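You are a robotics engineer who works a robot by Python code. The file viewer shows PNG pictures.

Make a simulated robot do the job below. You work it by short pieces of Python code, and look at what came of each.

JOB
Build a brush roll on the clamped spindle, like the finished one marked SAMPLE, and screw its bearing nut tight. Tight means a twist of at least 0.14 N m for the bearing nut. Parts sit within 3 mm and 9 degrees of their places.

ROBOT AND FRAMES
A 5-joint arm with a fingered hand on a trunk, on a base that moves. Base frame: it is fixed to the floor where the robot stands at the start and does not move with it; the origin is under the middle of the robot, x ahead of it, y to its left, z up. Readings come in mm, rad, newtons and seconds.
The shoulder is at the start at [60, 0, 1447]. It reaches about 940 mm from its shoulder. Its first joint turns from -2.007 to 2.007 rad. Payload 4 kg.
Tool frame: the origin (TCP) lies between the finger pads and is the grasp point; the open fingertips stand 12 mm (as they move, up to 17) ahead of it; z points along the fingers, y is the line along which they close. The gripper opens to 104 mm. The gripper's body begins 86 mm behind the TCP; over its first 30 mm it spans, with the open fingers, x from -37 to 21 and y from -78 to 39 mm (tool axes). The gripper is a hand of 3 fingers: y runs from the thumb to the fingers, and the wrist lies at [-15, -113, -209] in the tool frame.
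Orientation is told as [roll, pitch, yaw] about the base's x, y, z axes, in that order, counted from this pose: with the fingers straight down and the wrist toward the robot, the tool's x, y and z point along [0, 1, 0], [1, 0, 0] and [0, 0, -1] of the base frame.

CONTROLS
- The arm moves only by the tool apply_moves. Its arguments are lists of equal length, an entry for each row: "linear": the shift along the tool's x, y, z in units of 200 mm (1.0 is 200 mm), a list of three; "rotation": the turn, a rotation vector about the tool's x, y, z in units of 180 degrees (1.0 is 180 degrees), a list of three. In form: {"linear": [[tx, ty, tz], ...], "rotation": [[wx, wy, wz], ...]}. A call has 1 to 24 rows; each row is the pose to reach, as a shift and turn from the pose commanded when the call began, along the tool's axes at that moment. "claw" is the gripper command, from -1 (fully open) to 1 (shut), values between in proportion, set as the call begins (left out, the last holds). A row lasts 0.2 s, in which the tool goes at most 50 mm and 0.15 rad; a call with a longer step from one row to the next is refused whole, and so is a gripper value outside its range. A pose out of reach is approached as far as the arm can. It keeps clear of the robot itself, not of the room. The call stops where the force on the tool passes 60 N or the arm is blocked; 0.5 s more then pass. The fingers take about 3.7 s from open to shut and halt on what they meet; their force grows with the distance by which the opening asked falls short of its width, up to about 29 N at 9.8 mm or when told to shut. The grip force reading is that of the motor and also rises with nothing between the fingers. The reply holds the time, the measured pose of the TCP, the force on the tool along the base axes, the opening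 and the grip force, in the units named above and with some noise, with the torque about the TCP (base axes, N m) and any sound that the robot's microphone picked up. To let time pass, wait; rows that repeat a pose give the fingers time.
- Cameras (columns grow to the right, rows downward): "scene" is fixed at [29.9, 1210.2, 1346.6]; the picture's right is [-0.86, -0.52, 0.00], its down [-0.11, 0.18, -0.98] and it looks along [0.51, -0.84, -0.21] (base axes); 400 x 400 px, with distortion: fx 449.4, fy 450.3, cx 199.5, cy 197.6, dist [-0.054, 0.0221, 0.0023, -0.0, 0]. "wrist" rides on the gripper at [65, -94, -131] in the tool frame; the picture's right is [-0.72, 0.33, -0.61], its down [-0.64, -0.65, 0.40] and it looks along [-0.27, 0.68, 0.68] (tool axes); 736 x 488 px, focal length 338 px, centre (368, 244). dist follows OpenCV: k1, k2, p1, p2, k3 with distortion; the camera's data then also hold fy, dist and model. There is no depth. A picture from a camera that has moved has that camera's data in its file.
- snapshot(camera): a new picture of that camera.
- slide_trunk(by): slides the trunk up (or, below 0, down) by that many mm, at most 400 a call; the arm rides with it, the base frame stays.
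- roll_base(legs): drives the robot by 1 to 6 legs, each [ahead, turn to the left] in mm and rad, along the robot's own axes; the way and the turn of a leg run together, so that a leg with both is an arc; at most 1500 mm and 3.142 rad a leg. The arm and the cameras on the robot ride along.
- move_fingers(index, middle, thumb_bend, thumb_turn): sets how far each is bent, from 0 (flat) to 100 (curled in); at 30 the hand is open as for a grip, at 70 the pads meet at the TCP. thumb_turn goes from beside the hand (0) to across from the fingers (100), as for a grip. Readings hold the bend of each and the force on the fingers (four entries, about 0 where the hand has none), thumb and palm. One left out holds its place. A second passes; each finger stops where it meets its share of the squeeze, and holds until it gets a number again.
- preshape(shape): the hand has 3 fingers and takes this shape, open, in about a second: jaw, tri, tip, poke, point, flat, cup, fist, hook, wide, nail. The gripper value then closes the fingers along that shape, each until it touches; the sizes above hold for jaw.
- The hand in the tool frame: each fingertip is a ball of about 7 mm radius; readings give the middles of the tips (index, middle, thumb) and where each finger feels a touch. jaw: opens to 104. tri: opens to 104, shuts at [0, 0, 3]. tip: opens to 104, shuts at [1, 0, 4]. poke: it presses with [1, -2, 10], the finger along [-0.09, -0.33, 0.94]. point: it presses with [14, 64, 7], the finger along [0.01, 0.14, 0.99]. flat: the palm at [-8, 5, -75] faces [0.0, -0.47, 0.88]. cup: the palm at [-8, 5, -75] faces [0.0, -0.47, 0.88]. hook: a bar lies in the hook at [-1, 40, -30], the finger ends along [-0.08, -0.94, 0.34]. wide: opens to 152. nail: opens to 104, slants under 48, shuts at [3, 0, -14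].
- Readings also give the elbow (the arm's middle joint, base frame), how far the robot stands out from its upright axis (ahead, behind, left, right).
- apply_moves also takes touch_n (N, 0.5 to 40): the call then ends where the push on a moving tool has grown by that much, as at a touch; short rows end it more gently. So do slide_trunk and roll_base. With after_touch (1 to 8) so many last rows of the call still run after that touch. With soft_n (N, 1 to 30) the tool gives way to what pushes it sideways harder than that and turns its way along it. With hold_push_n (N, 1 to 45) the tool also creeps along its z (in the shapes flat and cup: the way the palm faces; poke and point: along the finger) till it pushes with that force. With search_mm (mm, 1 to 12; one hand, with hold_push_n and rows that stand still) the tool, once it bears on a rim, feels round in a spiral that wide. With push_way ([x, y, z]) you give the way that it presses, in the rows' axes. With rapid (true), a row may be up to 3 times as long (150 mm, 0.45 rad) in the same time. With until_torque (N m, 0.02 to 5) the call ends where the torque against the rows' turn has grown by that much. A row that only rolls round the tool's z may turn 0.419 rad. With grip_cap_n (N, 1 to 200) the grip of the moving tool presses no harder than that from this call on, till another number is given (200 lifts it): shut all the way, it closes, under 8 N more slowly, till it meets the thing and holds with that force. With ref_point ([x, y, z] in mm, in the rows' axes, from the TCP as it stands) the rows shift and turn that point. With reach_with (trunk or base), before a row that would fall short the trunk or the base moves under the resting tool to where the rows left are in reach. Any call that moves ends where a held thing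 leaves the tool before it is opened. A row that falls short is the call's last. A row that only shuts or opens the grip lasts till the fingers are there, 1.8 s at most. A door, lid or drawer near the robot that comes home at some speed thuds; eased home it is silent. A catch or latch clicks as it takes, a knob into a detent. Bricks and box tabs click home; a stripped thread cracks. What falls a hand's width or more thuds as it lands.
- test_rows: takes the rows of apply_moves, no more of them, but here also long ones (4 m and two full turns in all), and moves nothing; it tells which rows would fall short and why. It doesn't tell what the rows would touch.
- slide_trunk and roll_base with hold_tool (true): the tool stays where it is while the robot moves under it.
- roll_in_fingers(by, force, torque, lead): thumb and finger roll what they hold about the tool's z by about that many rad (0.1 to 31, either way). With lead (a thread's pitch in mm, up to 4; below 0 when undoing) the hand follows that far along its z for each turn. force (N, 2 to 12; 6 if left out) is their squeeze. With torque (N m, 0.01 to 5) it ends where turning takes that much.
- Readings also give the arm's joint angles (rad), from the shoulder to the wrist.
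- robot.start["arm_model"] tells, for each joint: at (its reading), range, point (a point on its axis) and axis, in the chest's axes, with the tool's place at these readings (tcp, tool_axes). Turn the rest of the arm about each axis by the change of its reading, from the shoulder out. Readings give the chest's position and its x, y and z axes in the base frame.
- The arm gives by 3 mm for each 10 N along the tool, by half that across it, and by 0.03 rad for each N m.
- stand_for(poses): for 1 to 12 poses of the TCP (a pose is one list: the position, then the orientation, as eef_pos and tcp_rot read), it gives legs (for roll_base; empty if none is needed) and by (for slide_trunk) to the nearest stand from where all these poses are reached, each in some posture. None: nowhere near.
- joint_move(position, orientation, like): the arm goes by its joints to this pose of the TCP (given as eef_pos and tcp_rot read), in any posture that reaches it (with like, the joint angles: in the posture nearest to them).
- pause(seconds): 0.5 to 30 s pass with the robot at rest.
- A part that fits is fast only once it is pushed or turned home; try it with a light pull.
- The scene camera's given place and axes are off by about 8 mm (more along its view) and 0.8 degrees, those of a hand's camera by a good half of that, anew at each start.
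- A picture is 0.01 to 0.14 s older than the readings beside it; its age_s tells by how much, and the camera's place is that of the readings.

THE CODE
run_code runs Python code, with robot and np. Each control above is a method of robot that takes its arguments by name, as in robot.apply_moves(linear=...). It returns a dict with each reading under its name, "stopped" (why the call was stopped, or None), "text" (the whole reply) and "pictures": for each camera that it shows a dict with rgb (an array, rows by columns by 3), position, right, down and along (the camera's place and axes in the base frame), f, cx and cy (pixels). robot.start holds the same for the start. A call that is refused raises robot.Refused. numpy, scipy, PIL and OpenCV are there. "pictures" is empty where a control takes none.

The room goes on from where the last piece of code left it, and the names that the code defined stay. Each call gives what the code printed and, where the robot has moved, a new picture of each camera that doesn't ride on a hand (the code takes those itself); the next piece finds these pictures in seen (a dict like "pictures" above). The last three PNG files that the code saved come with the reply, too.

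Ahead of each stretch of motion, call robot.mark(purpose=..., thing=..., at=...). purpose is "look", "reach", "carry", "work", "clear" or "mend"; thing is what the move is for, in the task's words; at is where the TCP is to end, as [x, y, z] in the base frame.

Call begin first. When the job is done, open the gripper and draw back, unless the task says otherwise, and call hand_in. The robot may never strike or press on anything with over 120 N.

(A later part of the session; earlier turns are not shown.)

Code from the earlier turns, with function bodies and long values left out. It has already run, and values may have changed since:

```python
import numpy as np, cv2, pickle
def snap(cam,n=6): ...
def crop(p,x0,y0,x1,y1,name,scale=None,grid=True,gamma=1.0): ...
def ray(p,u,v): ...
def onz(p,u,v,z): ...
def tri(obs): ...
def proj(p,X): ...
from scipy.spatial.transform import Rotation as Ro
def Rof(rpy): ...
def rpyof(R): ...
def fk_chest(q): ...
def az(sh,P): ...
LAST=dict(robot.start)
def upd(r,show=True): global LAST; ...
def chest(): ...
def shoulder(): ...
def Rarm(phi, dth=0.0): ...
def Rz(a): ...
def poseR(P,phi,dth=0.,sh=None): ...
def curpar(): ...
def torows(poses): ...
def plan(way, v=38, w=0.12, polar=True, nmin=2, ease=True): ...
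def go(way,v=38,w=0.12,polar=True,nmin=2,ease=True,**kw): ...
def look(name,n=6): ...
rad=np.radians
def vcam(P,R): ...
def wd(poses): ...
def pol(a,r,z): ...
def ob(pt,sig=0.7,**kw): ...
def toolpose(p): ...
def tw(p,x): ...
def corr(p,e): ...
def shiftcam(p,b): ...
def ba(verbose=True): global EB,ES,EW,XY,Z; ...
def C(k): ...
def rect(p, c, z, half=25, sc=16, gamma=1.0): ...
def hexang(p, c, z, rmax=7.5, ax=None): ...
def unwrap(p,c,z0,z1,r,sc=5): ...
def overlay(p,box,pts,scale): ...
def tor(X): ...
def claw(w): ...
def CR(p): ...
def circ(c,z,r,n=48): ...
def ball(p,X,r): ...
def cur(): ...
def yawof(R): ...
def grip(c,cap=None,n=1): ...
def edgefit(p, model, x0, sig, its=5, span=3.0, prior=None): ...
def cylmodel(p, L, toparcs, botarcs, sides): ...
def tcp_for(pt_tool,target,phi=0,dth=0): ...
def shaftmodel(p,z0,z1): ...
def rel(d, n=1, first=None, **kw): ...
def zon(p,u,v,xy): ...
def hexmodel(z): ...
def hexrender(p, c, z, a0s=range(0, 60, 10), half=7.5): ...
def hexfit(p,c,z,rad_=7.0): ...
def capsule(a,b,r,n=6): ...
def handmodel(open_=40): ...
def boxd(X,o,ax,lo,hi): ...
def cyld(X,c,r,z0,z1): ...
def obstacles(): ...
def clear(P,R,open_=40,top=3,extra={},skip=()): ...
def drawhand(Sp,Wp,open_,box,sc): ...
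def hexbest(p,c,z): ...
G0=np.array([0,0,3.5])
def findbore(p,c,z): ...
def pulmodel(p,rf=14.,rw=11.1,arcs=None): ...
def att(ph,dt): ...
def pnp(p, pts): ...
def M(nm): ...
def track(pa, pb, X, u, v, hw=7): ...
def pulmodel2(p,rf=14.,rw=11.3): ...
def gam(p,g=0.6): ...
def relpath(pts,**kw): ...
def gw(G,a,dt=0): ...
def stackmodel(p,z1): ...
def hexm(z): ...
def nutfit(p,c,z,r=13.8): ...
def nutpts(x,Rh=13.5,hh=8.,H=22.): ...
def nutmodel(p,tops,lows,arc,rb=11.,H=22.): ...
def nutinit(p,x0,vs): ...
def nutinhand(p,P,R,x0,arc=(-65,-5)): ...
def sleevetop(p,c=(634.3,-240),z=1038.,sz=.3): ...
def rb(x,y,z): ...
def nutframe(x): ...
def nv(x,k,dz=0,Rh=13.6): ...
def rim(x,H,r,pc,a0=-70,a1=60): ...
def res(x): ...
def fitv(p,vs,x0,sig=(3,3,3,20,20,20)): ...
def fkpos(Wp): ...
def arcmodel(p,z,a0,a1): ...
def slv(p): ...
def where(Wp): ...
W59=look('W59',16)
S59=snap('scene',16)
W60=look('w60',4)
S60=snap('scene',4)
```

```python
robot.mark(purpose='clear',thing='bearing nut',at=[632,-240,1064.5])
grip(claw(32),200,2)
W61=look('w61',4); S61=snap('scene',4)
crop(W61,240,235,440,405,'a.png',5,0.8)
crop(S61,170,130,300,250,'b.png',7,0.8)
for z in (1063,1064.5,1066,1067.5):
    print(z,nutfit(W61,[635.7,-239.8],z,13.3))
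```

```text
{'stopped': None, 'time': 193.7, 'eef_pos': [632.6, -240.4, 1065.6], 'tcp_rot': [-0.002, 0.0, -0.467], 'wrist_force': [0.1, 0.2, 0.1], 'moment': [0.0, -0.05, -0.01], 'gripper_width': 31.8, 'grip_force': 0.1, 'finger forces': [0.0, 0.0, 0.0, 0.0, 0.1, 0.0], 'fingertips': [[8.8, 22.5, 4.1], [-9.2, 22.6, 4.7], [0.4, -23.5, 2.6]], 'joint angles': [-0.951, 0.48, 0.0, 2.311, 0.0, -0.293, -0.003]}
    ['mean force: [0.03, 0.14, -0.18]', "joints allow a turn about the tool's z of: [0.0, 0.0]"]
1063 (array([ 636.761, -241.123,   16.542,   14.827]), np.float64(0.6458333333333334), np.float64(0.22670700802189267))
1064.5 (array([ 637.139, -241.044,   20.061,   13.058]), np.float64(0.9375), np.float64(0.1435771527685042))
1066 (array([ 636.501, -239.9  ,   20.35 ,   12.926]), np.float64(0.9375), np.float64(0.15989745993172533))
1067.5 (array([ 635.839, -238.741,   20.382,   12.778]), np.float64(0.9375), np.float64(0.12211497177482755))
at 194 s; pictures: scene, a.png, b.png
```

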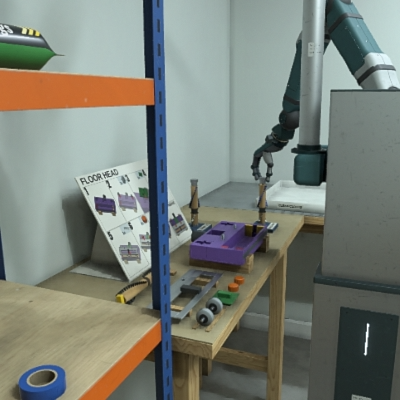

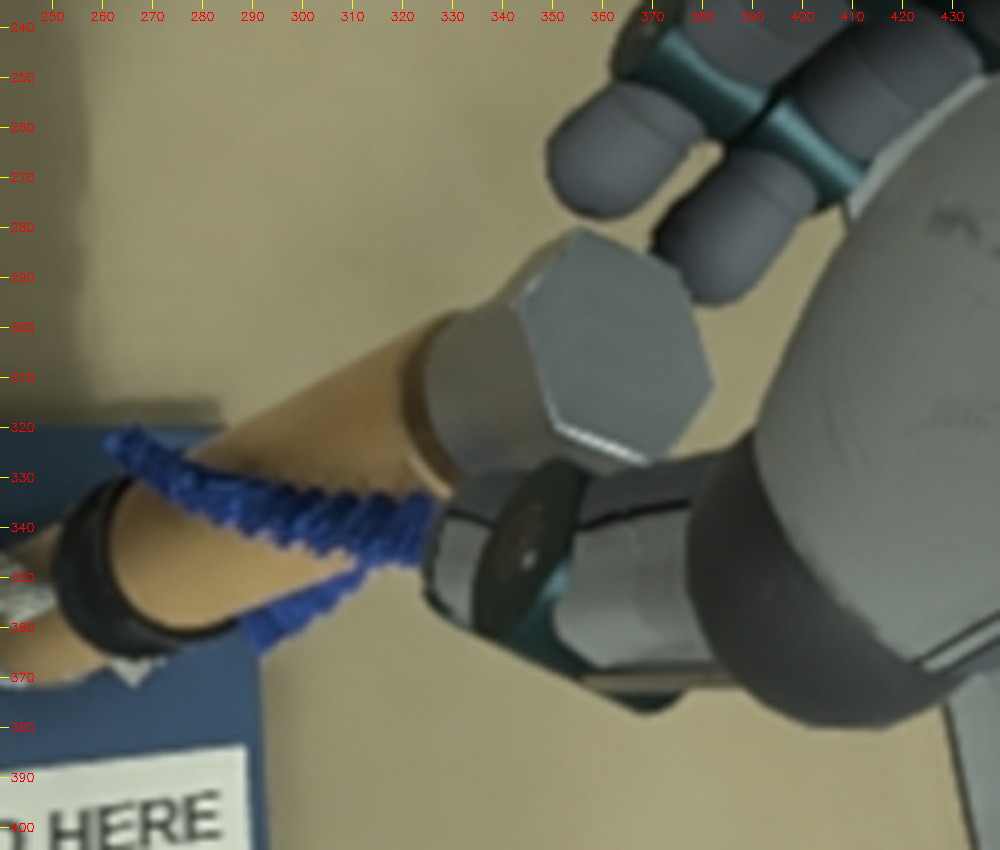

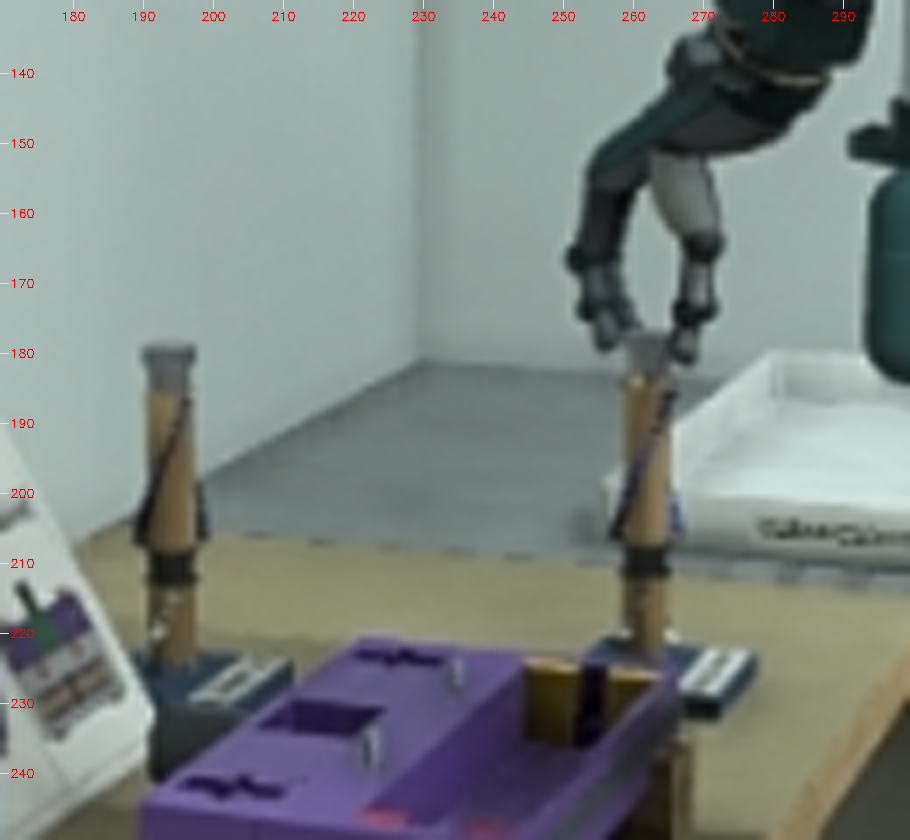

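```python
p=CR(W61)
print('sleeve',slv(p))
P,R=W61['P'],W61['R']; print(P, toolpose(W61)[0])
for z in (1062,1063,1064.5,1066,1067.5):
    y=nutfit(p,[634,-239.8],z,13.3); print(z,y, R.T@(np.array([y[0][0],y[0][1],z])-toolpose(W61)[0]))
```

```text
sleeve [ 636.268 -241.015 1038.3      0.       0.      11.85 ]
[ 633.631 -240.715 1063.816] [ 633.631 -240.715 1063.816]
1062 (array([ 636.675, -242.125,   20.27 ,   13.901]), np.float64(0.9375), np.float64(0.1642604495239372)) [0.105 3.356 1.811]
1063 (array([ 636.209, -241.356,   20.054,   13.769]), np.float64(0.9375), np.float64(0.12830655222401527)) [0.584 2.593 0.812]
1064.5 (array([ 635.555, -240.205,   19.953,   13.622]), np.float64(0.9166666666666666), np.float64(0.13198848220093745)) [ 1.32   1.49  -0.686]
1066 (array([ 634.902, -239.051,   20.164,   13.473]), np.float64(0.9375), np.float64(0.1375211350619552)) [ 2.059  0.386 -2.184]
1067.5 (array([ 634.239, -237.902,   20.068,   13.318]), np.float64(0.9375), np.float64(0.13962721830908664)) [ 2.789 -0.724 -3.681]
at 194 s; pictures: none, as the robot has not moved
```

```python
robot.mark(purpose='reach',thing='bearing nut',at=[633.4,-239.4,1065])
upd(robot.apply_moves(linear=[[0,0,-z/200] for z in (6,15,24)],rotation=[[0,0,0]]*3,claw=claw(60)))
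upd(robot.preshape(shape='tip'))
W62=look('w62',4)
p=CR(W62); P,R=toolpose(W62); print(P)
for dz in (20.5,22,23.5,25):
    z=P[2]-dz
    y=nutfit(p,[634.5,-239.8],z,13.4); print(round(z,1),y, R.T@(np.array([y[0][0],y[0][1],z])-P))
s=slv(p); print('sleeve',s,R.T@(s[:3]-P))
crop(W62,220,215,440,405,'a.png',5,0.8)
```

```text
{'stopped': None, 'time': 194.7, 'eef_pos': [633.5, -238.8, 1089.4], 'tcp_rot': [-0.004, 0.0, -0.467], 'wrist_force': [-0.2, 0.3, 0.2], 'moment': [0.02, -0.02, 0.0], 'gripper_width': 57.8, 'grip_force': 0.1, 'finger forces': [0.1, 0.1, 0.0, 0.0, 0.0, 0.0], 'fingertips': [[8.4, 37.9, 4.0], [-7.9, 37.1, 3.7], [0.3, -38.1, 2.0]], 'joint angles': [-0.951, 0.408, 0.0, 2.316, 0.0, -0.227, -0.003]}
    ["joints allow a turn about the tool's z of: [0.0, 0.0]"]
{'stopped': None, 'time': 195.6, 'eef_pos': [633.4, -238.7, 1089.3], 'tcp_rot': [-0.004, 0.0, -0.467], 'wrist_force': [-1.1, 0.6, -0.3], 'moment': [-0.01, -0.01, -0.01], 'gripper_width': 94.4, 'grip_force': 0.1, 'finger forces': [0.0, 0.0, 0.0, 0.0, 0.0, 0.1], 'fingertips': [[1.1, 57.2, 2.9], [-8.4, -2.4, -44.7], [1.3, -59.2, 1.5]], 'joint angles': [-0.951, 0.408, 0.0, 2.316, 0.0, -0.227, -0.003]}
[ 633.663 -239.79  1088.569]
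1068.1 (array([ 634.62 , -237.43 ,   19.102,   13.29 ]), np.float64(0.9583333333333334), np.float64(0.10216641474945826)) [ 2.593 -0.183 20.493]
1066.6 (array([ 635.177, -238.421,   19.148,   13.419]), np.float64(0.9583333333333334), np.float64(0.09807840097322333)) [ 1.963  0.762 21.994]
1065.1 (array([ 635.737, -239.404,   19.152,   13.548]), np.float64(0.9583333333333334), np.float64(0.0989446512369227)) [ 1.34   1.706 23.495]
1063.6 (array([ 636.298, -240.391,   19.178,   13.673]), np.float64(0.9583333333333334), np.float64(0.09956257072149337)) [ 0.715  2.653 24.995]
sleeve [ 636.669 -240.471 1038.3      0.       0.      11.85 ] [ 0.878  3.049 50.263]
at 197 s; pictures: scene, a.png
```

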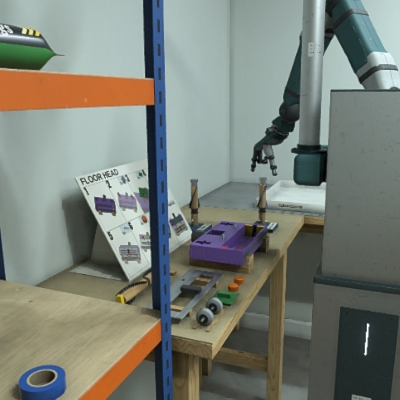

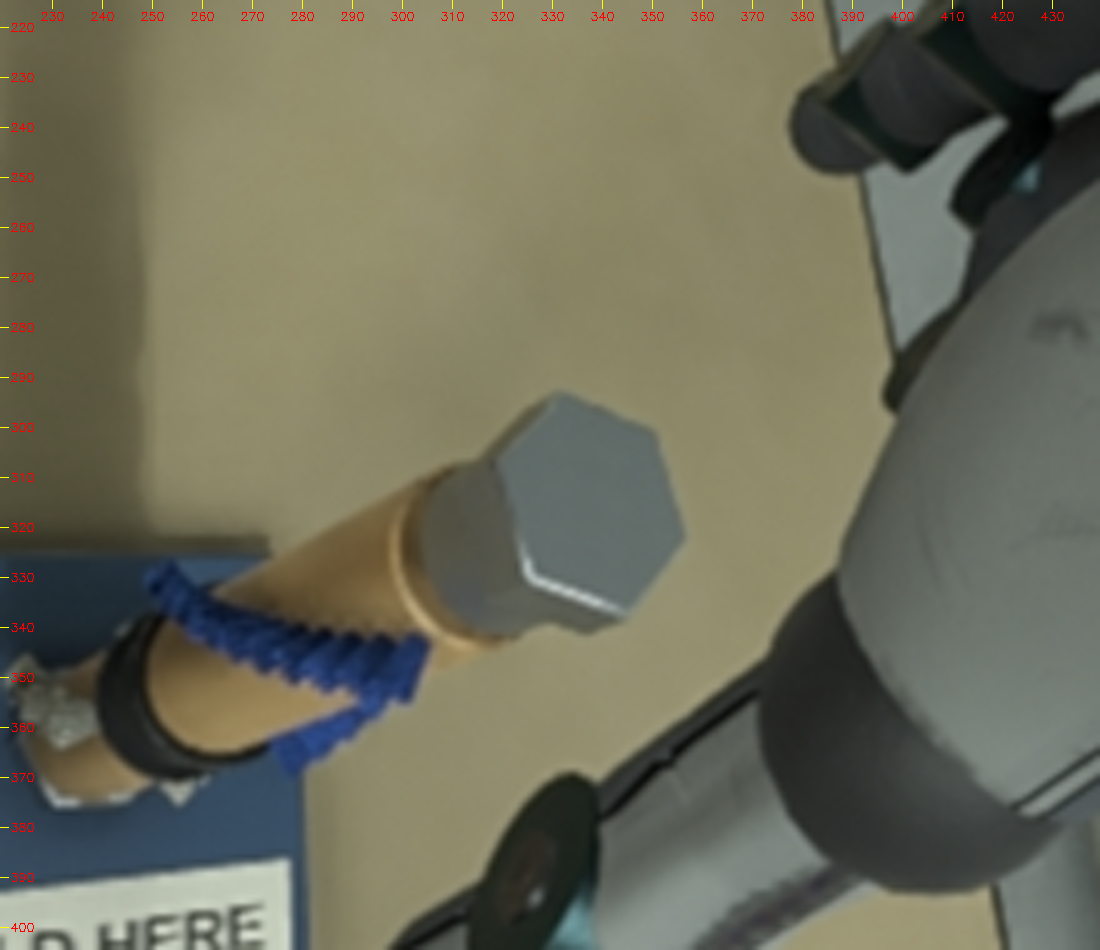

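```python
zs=[2,5,8.5,12,15.5,18.5,21,22.5,23.2]
upd(robot.apply_moves(linear=[[1.6*min(1,z/15)/200,0.7*min(1,z/15)/200,z/200] for z in zs],rotation=[[0,0,0]]*len(zs),claw=claw(34)))
W63=look('w63',4)
def nuttool(W,dzs,c=(635,-239.5)):
    p=CR(W); P,R=toolpose(W)
    for dz in dzs:
        z=P[2]-dz
        c=P+R@np.array([0,0,dz])
        y=nutfit(p,c[:2],z,13.4); print(round(z,1),y, R.T@(np.array([y[0][0],y[0][1],z])-P))
nuttool(W63,(-2.5,-1.2,0))
crop(W63,240,235,440,405,'a.png',5,0.8)
```

```text
{'stopped': None, 'time': 201.2, 'eef_pos': [634.1, -240.7, 1067.8], 'tcp_rot': [-0.002, 0.0, -0.465], 'wrist_force': [-0.1, -0.1, 0.1], 'moment': [-0.02, -0.01, -0.02], 'gripper_width': 33.9, 'grip_force': 0.1, 'finger forces': [0.0, 0.0, 0.0, 0.0, 0.1, 0.1], 'fingertips': [[0.7, 23.5, 3.5], [-8.5, -4.4, -47.1], [1.0, -26.1, 2.7]], 'joint angles': [-0.955, 0.476, 0.0, 2.309, 0.0, -0.288, -0.002]}
    ["joints allow a turn about the tool's z of: [0.0, 0.0]"]
1068.3 (array([ 634.848, -237.12 ,   21.798,   13.256]), np.float64(0.8333333333333334), np.float64(0.13732454330617935)) [ 1.984 -1.678 -2.501]
1067.0 (array([ 635.291, -238.242,   21.266,   13.275]), np.float64(1.0), np.float64(0.2742386888685937)) [ 1.181 -0.779 -1.201]
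1065.8 (array([ 636.047, -238.963,   23.412,   13.668]), np.float64(0.9375), np.float64(0.13530813971446204)) [ 0.877  0.22  -0.   ]
at 201 s; pictures: scene, a.png
```

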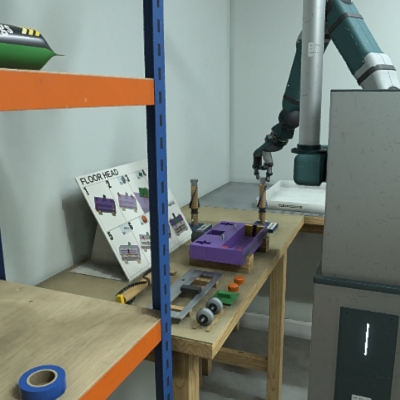

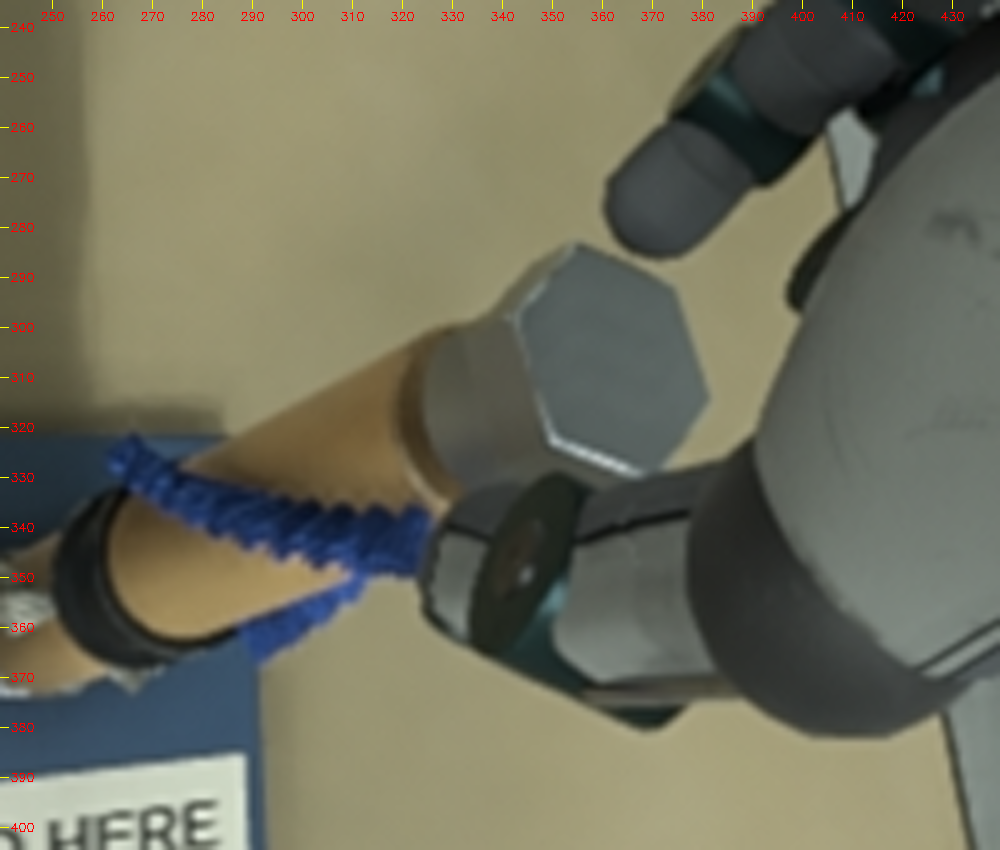

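```python
robot.mark(purpose='work',thing='bearing nut',at=[634.5,-240,1060])
r=upd(robot.roll_in_fingers(by=2.0,force=4,lead=1.2))
W64=look('w64',4); S64=snap('scene',4)
nuttool(W64,(-2.5,-1.2,0,1.2))
crop(W64,240,235,440,405,'a.png',5,0.8)
crop(S64,170,130,300,250,'b.png',7,0.8)
```

```text
{'stopped': None, 'time': 212.4, 'eef_pos': [634.1, -240.8, 1067.5], 'tcp_rot': [-0.002, 0.0, -0.465], 'wrist_force': [-0.7, -0.2, 0.3], 'moment': [-0.01, 0.0, 0.02], 'gripper_width': 24.6, 'grip_force': 0.1, 'finger forces': [0.0, 0.1, 0.0, 0.1, 0.0, 0.0], 'fingertips': [[5.1, 20.6, 4.9], [-8.0, -4.1, -47.8], [-5.7, -22.0, 4.1]], 'joint angles': [-0.953, 0.476, 0.0, 2.309, 0.0, -0.29, -0.002]}
    ['mean force: [-0.78, 0.23, 0.15]', 'fingers rolled: 1.955', 'strokes: 4']
1068.0 (array([ 634.785, -236.887,   40.945,   13.199]), np.float64(0.9791666666666666), np.float64(0.09433895996287575)) [ 2.28  -1.85  -2.501]
1066.7 (array([ 635.337, -237.877,   40.901,   13.326]), np.float64(0.9791666666666666), np.float64(0.09490290954935177)) [ 1.644 -0.912 -1.201]
1065.5 (array([ 635.856, -238.792,   40.954,   13.441]), np.float64(0.9791666666666666), np.float64(0.09322187454416209)) [ 1.06  -0.038 -0.001]
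1064.3 (array([ 636.366, -239.71 ,  -19.001,   13.56 ]), np.float64(0.9791666666666666), np.float64(0.09859845900044611)) [0.469 0.83  1.2  ]
at 212 s; pictures: scene, a.png, b.png
```

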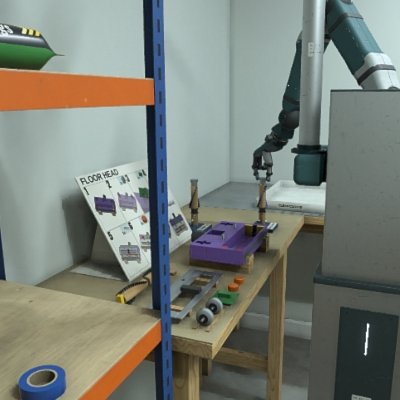

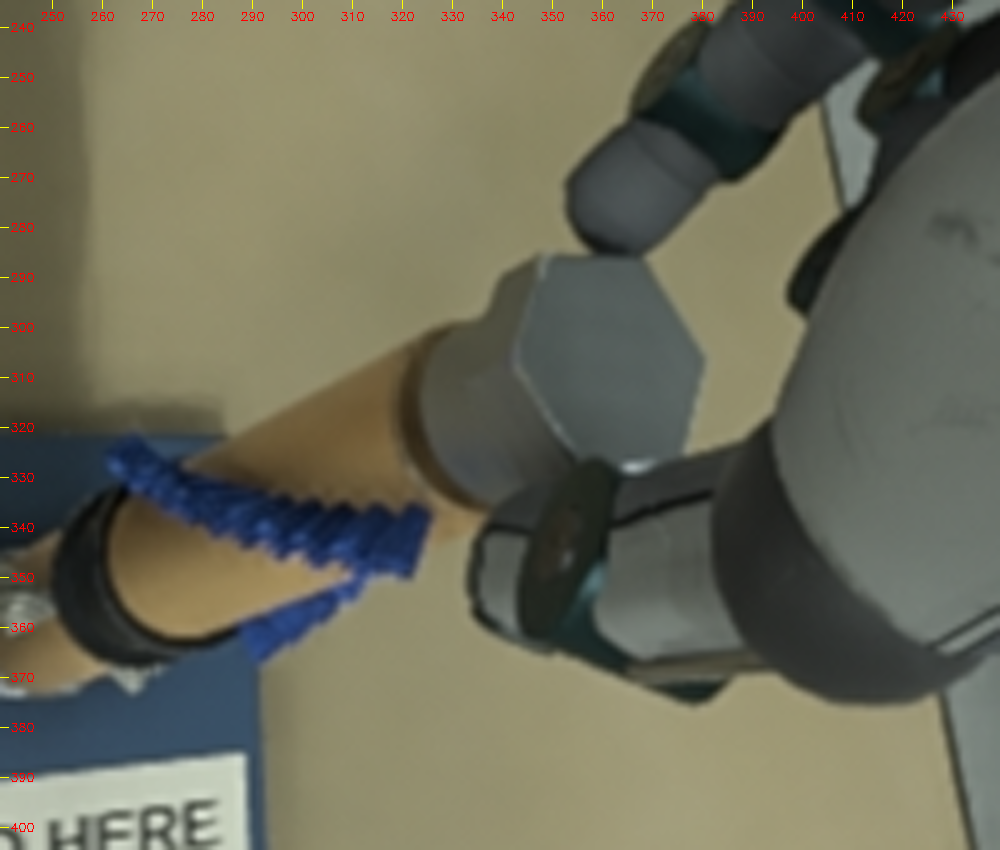

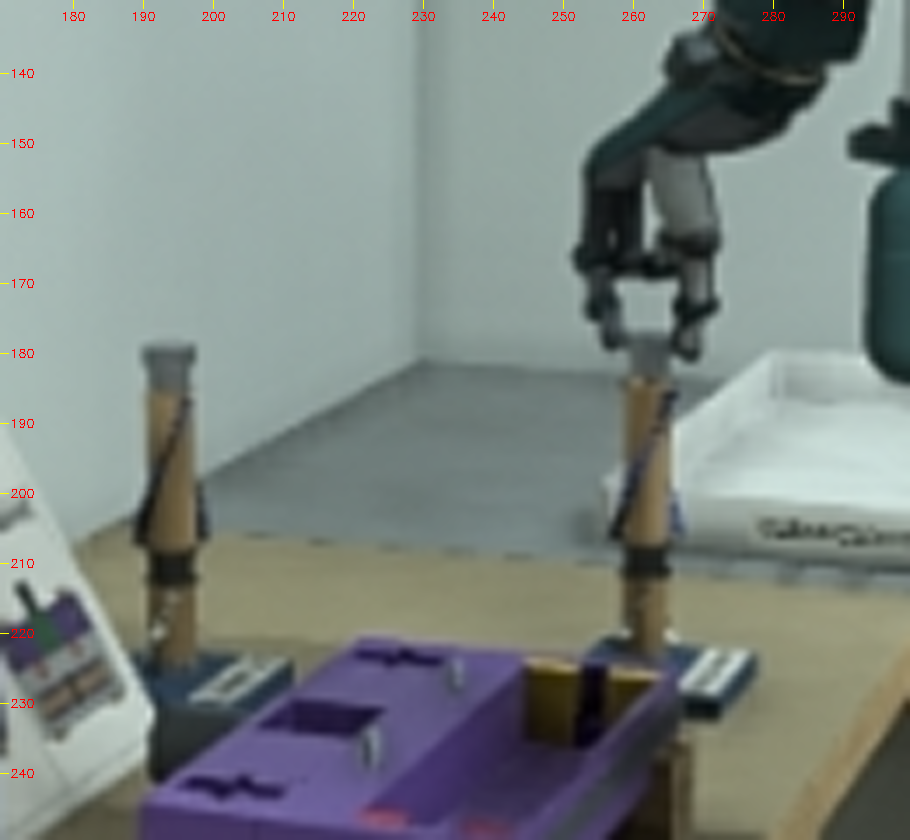

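```python
r=upd(robot.roll_in_fingers(by=6.0,force=5,lead=2.0))
W65=look('w65',4); S65=snap('scene',4)
nuttool(W65,(-2.5,-1.2,0,1.2))
crop(W65,240,235,440,405,'a.png',5,0.8)
crop(S65,170,130,300,250,'b.png',7,0.8)
```

```text
{'stopped': None, 'time': 234.9, 'eef_pos': [635.1, -240.0, 1064.2], 'tcp_rot': [-0.002, 0.0, -0.465], 'wrist_force': [0.1, -0.3, 0.0], 'moment': [0.0, -0.02, 0.02], 'gripper_width': 26.2, 'grip_force': 0.0, 'finger forces': [0.0, 0.0, 0.1, 0.0, 0.1, 0.0], 'fingertips': [[8.6, 20.6, 3.9], [-8.0, -3.3, -47.4], [-7.5, -21.3, 3.6]], 'joint angles': [-0.953, 0.483, 0.0, 2.307, 0.0, -0.293, -0.003]}
    ['mean force: [-1.12, 0.85, 0.39]', 'fingers rolled: 5.969', 'strokes: 10']
1066.9 (array([ 633.201, -237.795,   -9.145,   13.32 ]), np.float64(0.9791666666666666), np.float64(0.13594140349180286)) [ 2.029 -1.686 -2.5  ]
1065.6 (array([ 633.756, -238.797,   -9.141,   13.45 ]), np.float64(0.9791666666666666), np.float64(0.13837645662544193)) [ 1.382 -0.739 -1.2  ]
1064.4 (array([ 634.267, -239.712,   51.028,   13.568]), np.float64(0.9583333333333334), np.float64(0.13587704743786277)) [ 0.794  0.129 -0.001]
1063.2 (array([ 634.774, -240.626,   50.962,   13.688]), np.float64(0.9583333333333334), np.float64(0.13298182196749864)) [0.205 0.993 1.199]
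at 235 s; pictures: scene, a.png, b.png
```

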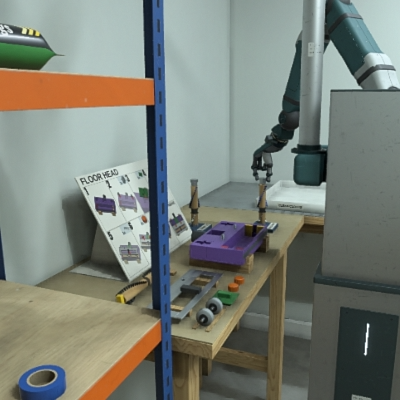

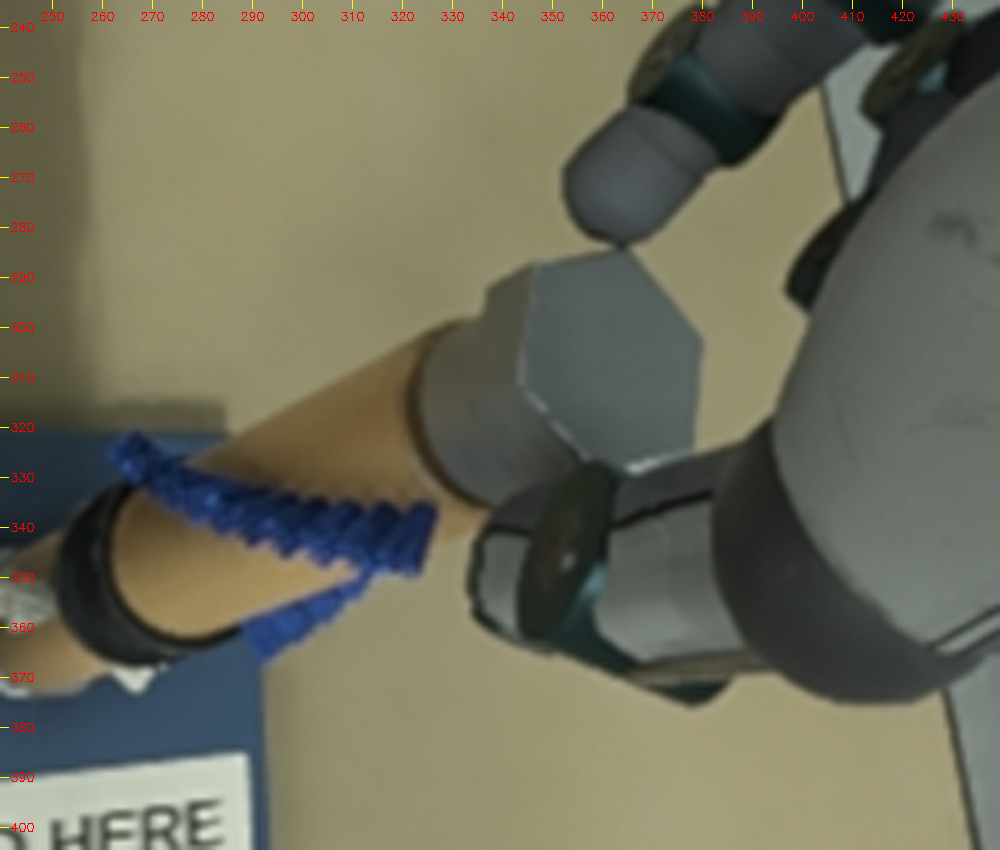

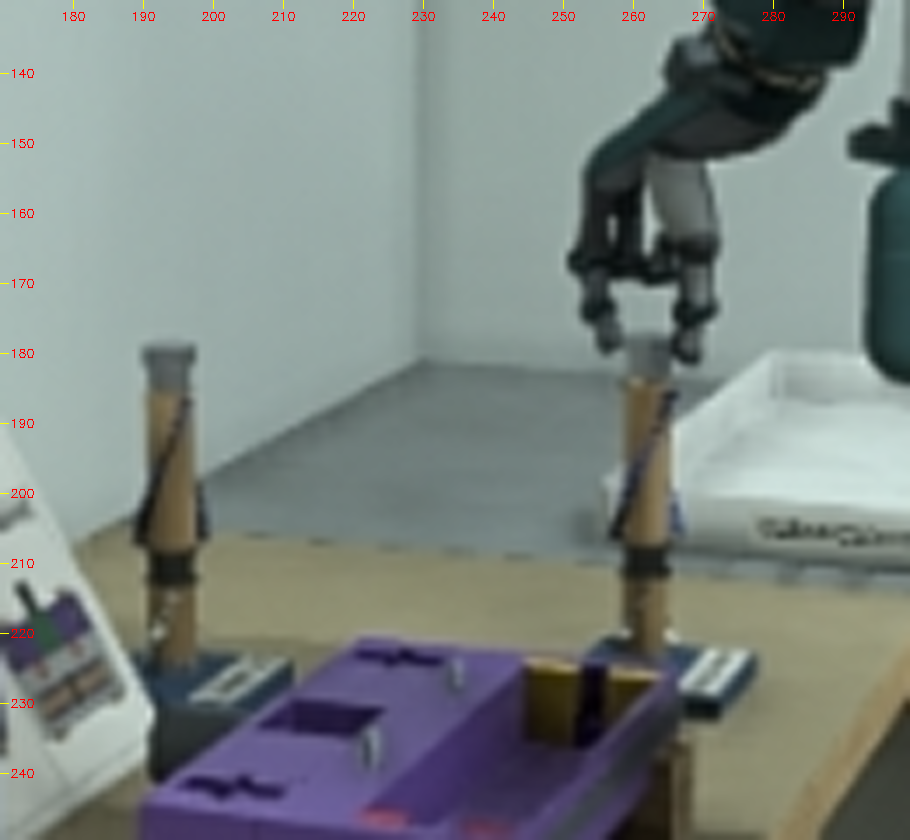

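```python
r=upd(robot.roll_in_fingers(by=9.0,force=7,lead=1.7))
W66=look('w66',4); S66=snap('scene',4)
nuttool(W66,(-2.5,-1.2,0,1.2))
crop(W66,240,235,440,405,'a.png',5,0.8)
crop(S66,170,130,300,250,'b.png',7,0.8)
```

```text
{'stopped': None, 'time': 263.6, 'eef_pos': [635.0, -239.4, 1061.5], 'tcp_rot': [-0.002, 0.0, -0.465], 'wrist_force': [0.5, 0.0, -0.4], 'moment': [-0.02, -0.04, -0.01], 'gripper_width': 27.7, 'grip_force': 0.1, 'finger forces': [0.0, 0.0, 0.0, 0.0, 0.0, 0.0], 'fingertips': [[6.8, 20.0, 3.5], [-9.5, -2.8, -46.7], [-7.7, -22.0, 2.3]], 'joint angles': [-0.953, 0.49, 0.0, 2.307, 0.0, -0.3, -0.003]}
    ['mean force: [-0.24, 0.04, 0.1]', 'fingers rolled: 9.058', 'strokes: 13']
1063.9 (array([ 634.021, -237.808,   25.742,   13.346]), np.float64(0.9375), np.float64(0.153028864080383)) [ 1.84  -1.135 -2.5  ]
1062.6 (array([ 634.582, -238.801,   26.028,   13.476]), np.float64(0.9583333333333334), np.float64(0.15555152808294453)) [ 1.207 -0.185 -1.201]
1061.4 (array([ 635.097, -239.726,   25.849,   13.594]), np.float64(0.9583333333333334), np.float64(0.14910493551916004)) [ 0.613  0.693 -0.002]
1060.2 (array([ 635.603, -240.627,   25.944,   13.725]), np.float64(0.9583333333333334), np.float64(0.16553699969763225)) [0.037 1.552 1.198]
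at 264 s; pictures: scene, a.png, b.png
```

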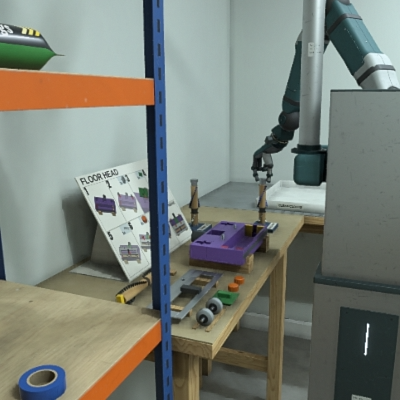

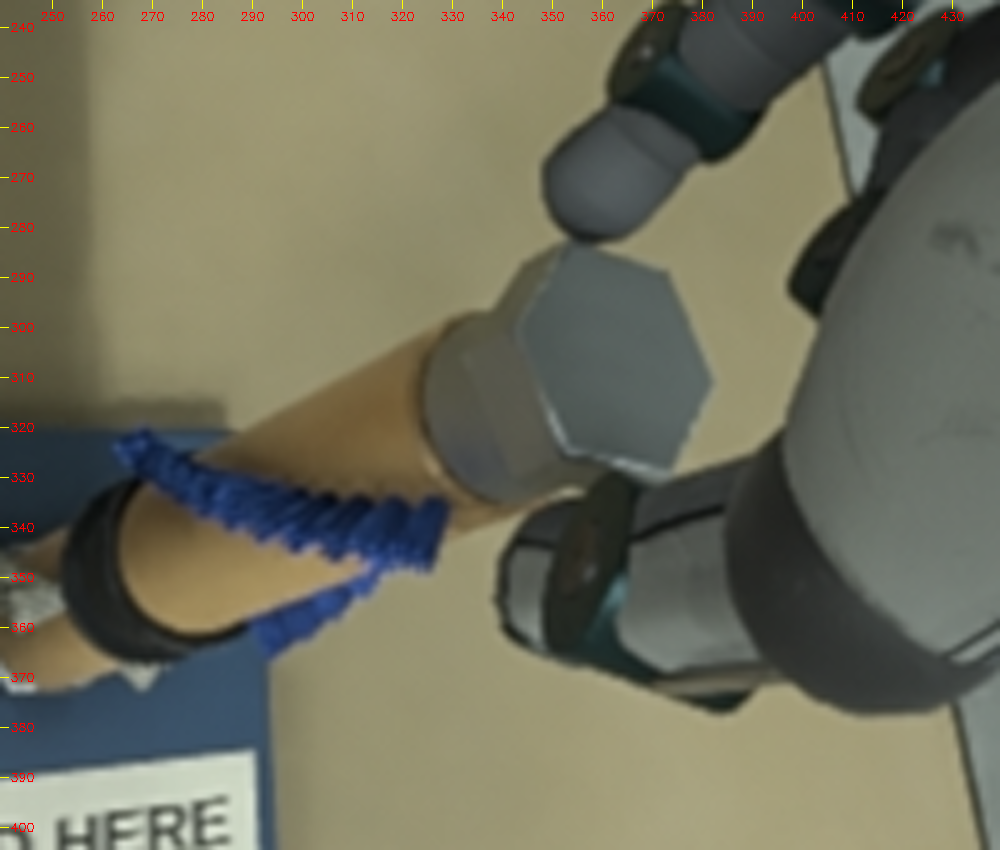

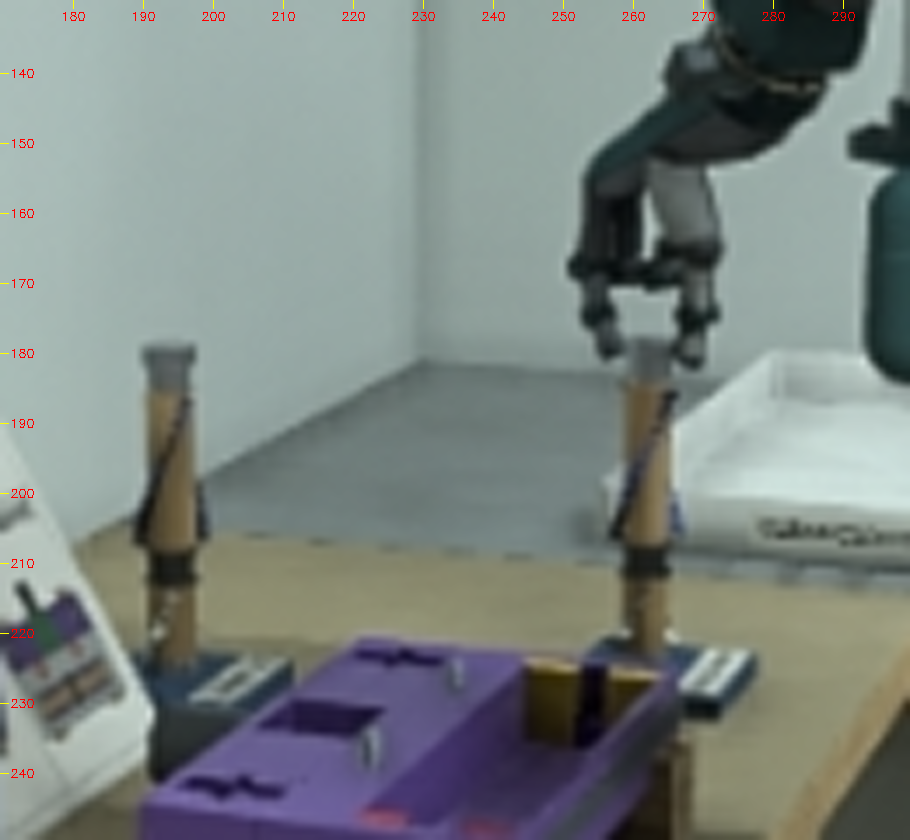

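```python
r=upd(robot.roll_in_fingers(by=10.0,force=11,lead=1.25,torque=0.19))
print(r['text'])
W67=look('w67',4); S67=snap('scene',4)
nuttool(W67,(-2.5,-1.2,0,1.2))
crop(W67,240,235,440,405,'a.png',5,0.8)
crop(S67,170,130,300,250,'b.png',7,0.8)
```

```text
{'stopped': None, 'time': 302.0, 'eef_pos': [633.0, -239.5, 1060.0], 'tcp_rot': [-0.002, 0.0, -0.465], 'wrist_force': [0.2, 0.7, -0.6], 'moment': [0.01, 0.01, 0.02], 'gripper_width': 27.8, 'grip_force': 0.0, 'finger forces': [0.0, 0.0, 0.1, 0.0, 0.0, 0.0], 'fingertips': [[5.0, 21.0, 4.1], [-8.9, -1.5, -50.9], [-5.0, -20.7, 2.2]], 'joint angles': [-0.953, 0.496, 0.0, 2.306, 0.0, -0.305, -0.003]}
    ['mean force: [-2.06, 0.56, 0.06]', 'fingers rolled: 10.123', 'strokes: 18']
time: 302.0
eef_pos: [633.0, -239.5, 1060.0]
tcp_rot: [-0.002, 0.0, -0.465]
wrist_force: [0.2, 0.7, -0.6]
mean force: [-2.06, 0.56, 0.06]
moment: [0.01, 0.01, 0.02]
gripper_width: 27.8
grip_force: 0.0
shape: tip
bend: [59.0, 95.0, 61.0, 100.0]
finger forces: [0.0, 0.0, 0.1, 0.0, 0.0, 0.0]
fingertips: [[5.0, 21.0, 4.1], [-8.9, -1.5, -50.9], [-5.0, -20.7, 2.2]]
joint angles: [-0.953, 0.496, 0.0, 2.306, 0.0, -0.305, -0.003]
elbow: [390.2, -133.9, 1591.4]
trunk travel left (down, up): [-824.0, 166.0]
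robot x, y, heading: [208.9, 12.3, -1.424]
stands out: [357.0, 286.0, 432.0, 326.0]
chest position: [207.1, 13.7, 1311.6]
chest axes: [[0.1496, -0.9887, 0.0], [0.9887, 0.1496, -0.0002], [0.0002, 0.0, 1.0]]
fingers rolled: 10.123
strokes: 18
1061.6 (array([ 634.144, -238.943,   27.112,   13.512]), np.float64(0.9375), np.float64(0.09661179878828187)) [ 0.972 -0.108 -2.499]
1060.3 (array([ 634.7  , -239.951,   27.106,   13.643]), np.float64(0.9375), np.float64(0.09617192811996735)) [ 0.321  0.844 -1.201]
1059.1 (array([ 635.252, -240.891,   28.843,   13.811]), np.float64(0.9375), np.float64(0.09794890536617168)) [-0.271  1.761 -0.003]
1057.9 (array([ 635.771, -241.816,   28.845,   13.936]), np.float64(0.9166666666666666), np.float64(0.09976541903444505)) [-0.865  2.644  1.195]
at 302 s; pictures: scene, a.png, b.png
```

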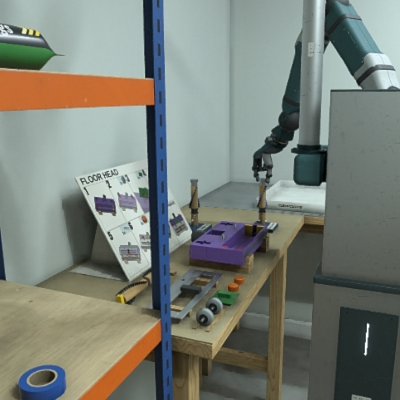

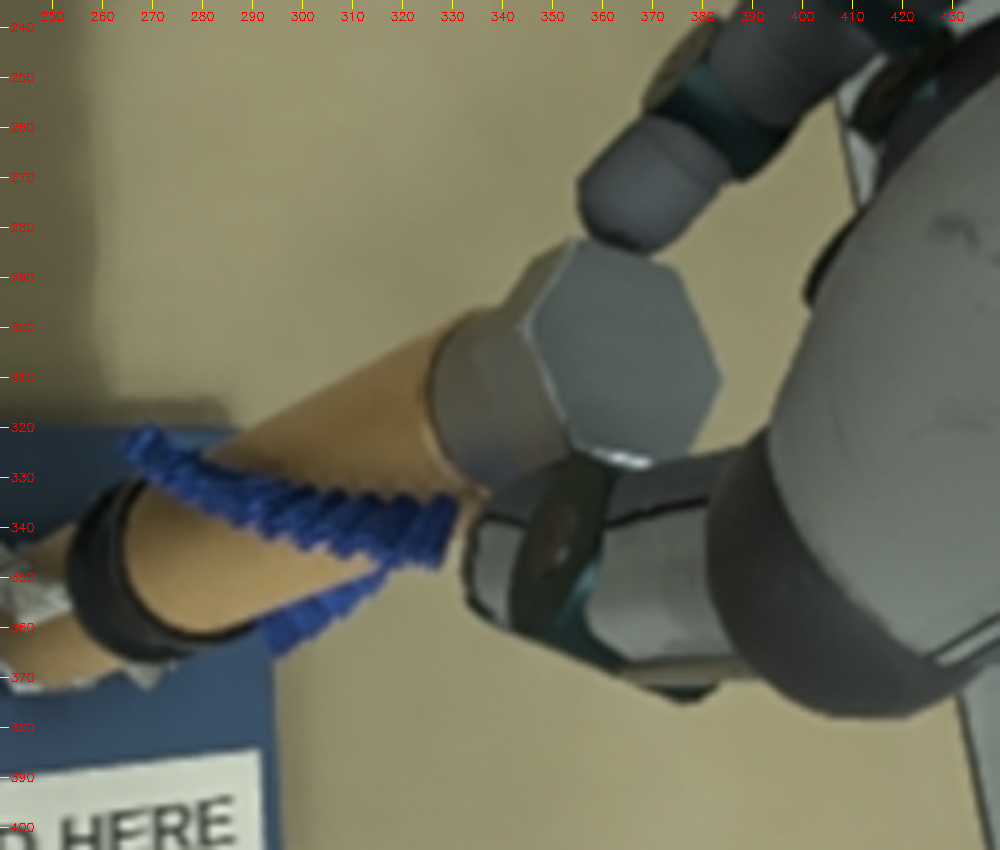

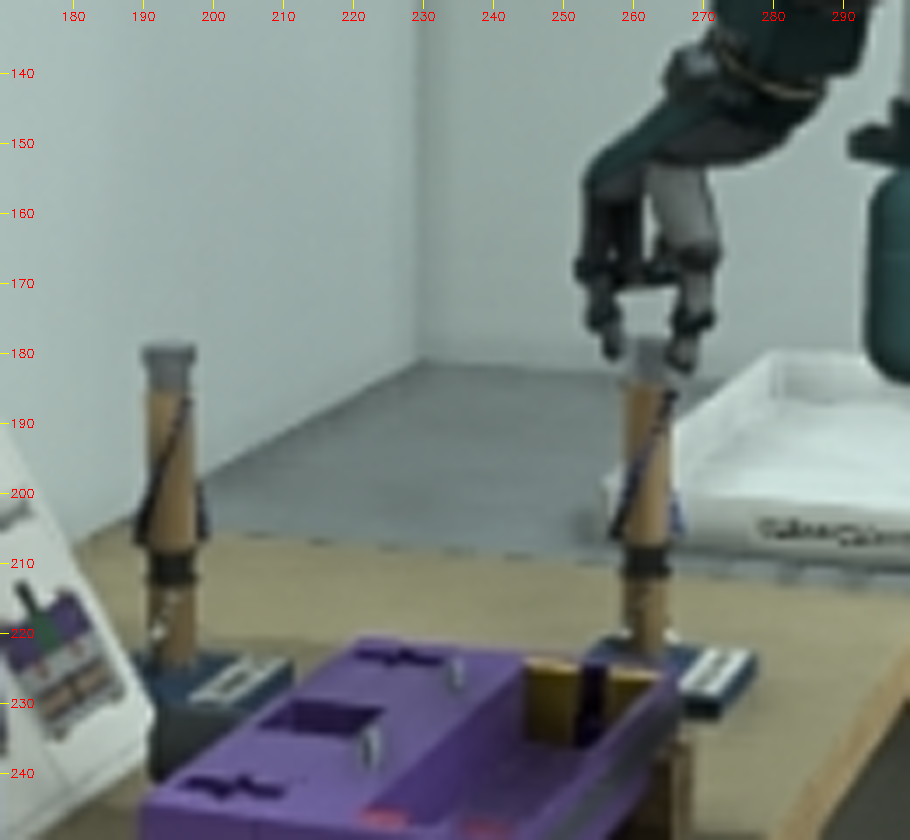

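```python
print(robot.snapshot(camera='wrist').keys())
P,R=cur(); G=P+R@G0
print(G,curpar())
for a in (20,10,0,-10,-20):
    w=gw(G,a); 
    ps=plan([w],38,0.12,True,2,True)
    Pq,Rq=ps[-1]
    from scipy.spatial.transform import Rotation as Rot
    print(a,Pq,np.degrees(Rot.from_matrix(R.T@Rq).as_rotvec()),'y axis',Rq[:,1],np.degrees(np.arctan2(Rq[1,1],Rq[0,1])))
```

```text
dict_keys(['stopped', 'text', 'taken', 'pictures'])
[ 633.795 -239.852 1055.593] (np.float64(0.0017214789498039829), np.float64(-0.0018612942166039703))
20 [ 633.916 -239.113 1059.012] [ -1.983 -12.304 -17.38 ] y axis [ 0.987 -0.161  0.   ] -9.24865920958718
10 [ 633.909 -239.501 1059.074] [-0.565 -6.082 -8.698] y axis [ 0.951 -0.309  0.   ] -17.9958704206352
0 [ 633.795 -239.852 1059.093] [-0.106 -0.028  0.096] y axis [ 0.893 -0.451 -0.   ] -26.803373053056923
-10 [ 633.581 -240.153 1059.074] [-0.576  6.025  8.833] y axis [ 0.814 -0.581  0.   ] -35.554525235589594
-20 [ 633.274 -240.39  1059.012] [-1.988 12.248 17.347] y axis [ 0.718 -0.696  0.   ] -44.134305005404386
at 302 s; pictures: none, as the robot has not moved
```

```python
robot.mark(purpose='work',thing='bearing nut',at=[634.5,-239.5,1060.3])
def turnrows(phis,shift=(0,0,0)):
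    # rows along the arm's own roll about the pinch centre, relative to the commanded pose (no reading noise)
    P,R=cur(); G=P+R@G0; ph,dt=curpar()
    P0=tcp_for(G0,G,ph,dt); R0_=poseR(P0,ph,dt); L=[];Q=[]
    for i,a in enumerate(phis):
        Gi=G+R@np.array(shift,float)*(i+1)/len(phis)
        Pi=tcp_for(G0,Gi,ph+rad(a),dt); Ri=poseR(Pi,ph+rad(a),dt)
        L.append((R0_.T@(Pi-P0)/200).tolist()); Q.append((Ro.from_matrix(R0_.T@Ri).as_rotvec()/np.pi).tolist())
    return dict(linear=L,rotation=Q)
rows=turnrows([1,5,11,15],shift=(0.6,0.2,-1.3))
print(robot.test_rows(**rows)['text'])
r=upd(robot.apply_moves(**rows,claw=claw(33),grip_cap_n=200))
W68=look('w68',4)
p=CR(W68); P,R=toolpose(W68); G=P+R@G0; print(G,yawof(R))
for dz in (3,4.2,5.5):
    y=nutfit(p,G[:2],G[2]+dz,13.5); print(dz,y,R.T@np.array([y[0][0]-G[0],y[0][1]-G[1],0]))
crop(W68,240,235,440,405,'a.png',5,0.8)
```

```text
every row is in reach
fingertips at the last pose, as now bent (base frame): [[657.0, -240.0, 1056.0], [633.0, -239.0, 1113.0], [613.0, -240.0, 1059.0]]
{'stopped': None, 'time': 303.3, 'eef_pos': [634.2, -239.2, 1061.3], 'tcp_rot': [-0.161, -0.001, -0.233], 'wrist_force': [-0.3, -0.4, -0.4], 'moment': [-0.01, -0.02, -0.02], 'gripper_width': 30.6, 'grip_force': 0.0, 'finger forces': [0.0, 0.0, 0.0, 0.1, 0.0, 0.0], 'fingertips': [[0.4, 23.2, 4.0], [-8.7, -4.1, -47.9], [0.4, -23.3, 3.3]], 'joint angles': [-0.977, 0.494, 0.0, 2.313, 0.0, -0.328, -0.267]}
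    ["joints allow a turn about the tool's z of: [0.0, 0.0]"]
[ 634.707 -239.844 1056.225] -13.336330697034148
3 (array([ 635.839, -241.477,   27.842,   13.747]), np.float64(0.7708333333333334), np.float64(0.11773082618710459)) [-1.311  1.478  0.213]
4.2 (array([ 635.097, -240.395,   27.724,   13.616]), np.float64(0.7708333333333334), np.float64(0.1288608593722267)) [-0.441  0.507  0.072]
5.5 (array([ 634.303, -239.227,   27.877,   13.475]), np.float64(0.7708333333333334), np.float64(0.12077154132013705)) [ 0.501 -0.535 -0.081]
at 303 s; pictures: scene, a.png
```

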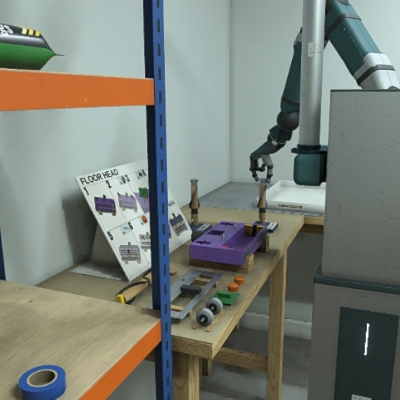

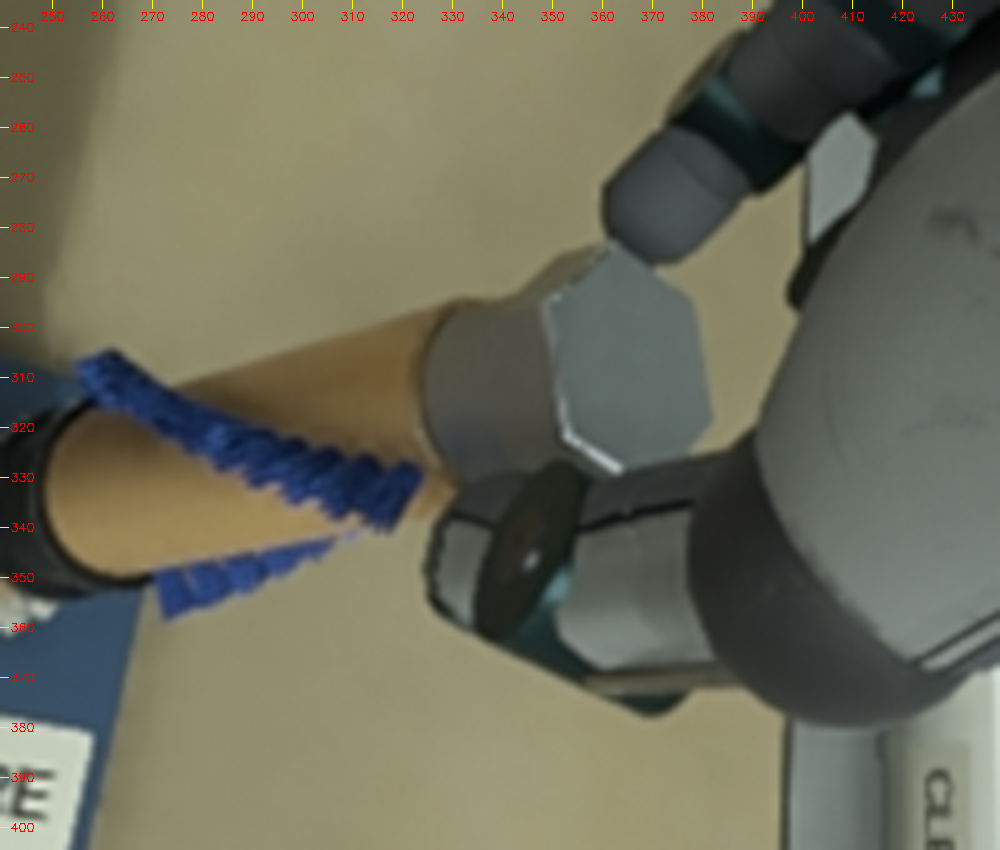

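```python
r=grip(1,24,1); print(r.get('touch'))
W69=look('w69',4)
def nutang(W):
    p=CR(W); P,R=toolpose(W); G=P+R@G0
    y=nutfit(p,G[:2],G[2]+4.8,13.5); print('yaw',round(yawof(R),1),'nut',y,R.T@np.array([y[0][0]-G[0],y[0][1]-G[1],0]))
nutang(W69)
crop(W69,240,235,440,405,'a.png',5,0.8)
```

```text
{'stopped': None, 'time': 304.6, 'eef_pos': [634.3, -239.2, 1060.9], 'tcp_rot': [-0.161, -0.001, -0.233], 'wrist_force': [0.1, 0.1, -0.4], 'moment': [-0.02, 0.0, -0.01], 'gripper_width': 17.5, 'grip_force': 24.5, 'finger forces': [21.9, 0.1, 0.0, 0.0, 21.7, 0.0], 'fingertips': [[1.4, 15.0, 3.6], [-8.8, -3.6, -52.9], [-0.4, -17.9, 2.1]], 'joint angles': [-0.977, 0.494, 0.0, 2.313, 0.0, -0.33, -0.265]}
    ['mean force: [-0.23, -0.14, 0.0]', 'touch: [[2.1, 10.8, 4.7], -, [0.1, -13.4, 2.5]]', "joints allow a turn about the tool's z of: [0.0, 0.0]"]
[[2.1, 10.8, 4.7], None, [0.1, -13.4, 2.5]]
yaw -13.4 nut (array([ 634.86 , -240.874,   27.737,   13.707]), np.float64(0.8125), np.float64(0.2330900087419765)) [-0.893  0.363  0.145]
at 305 s; pictures: scene, a.png
```

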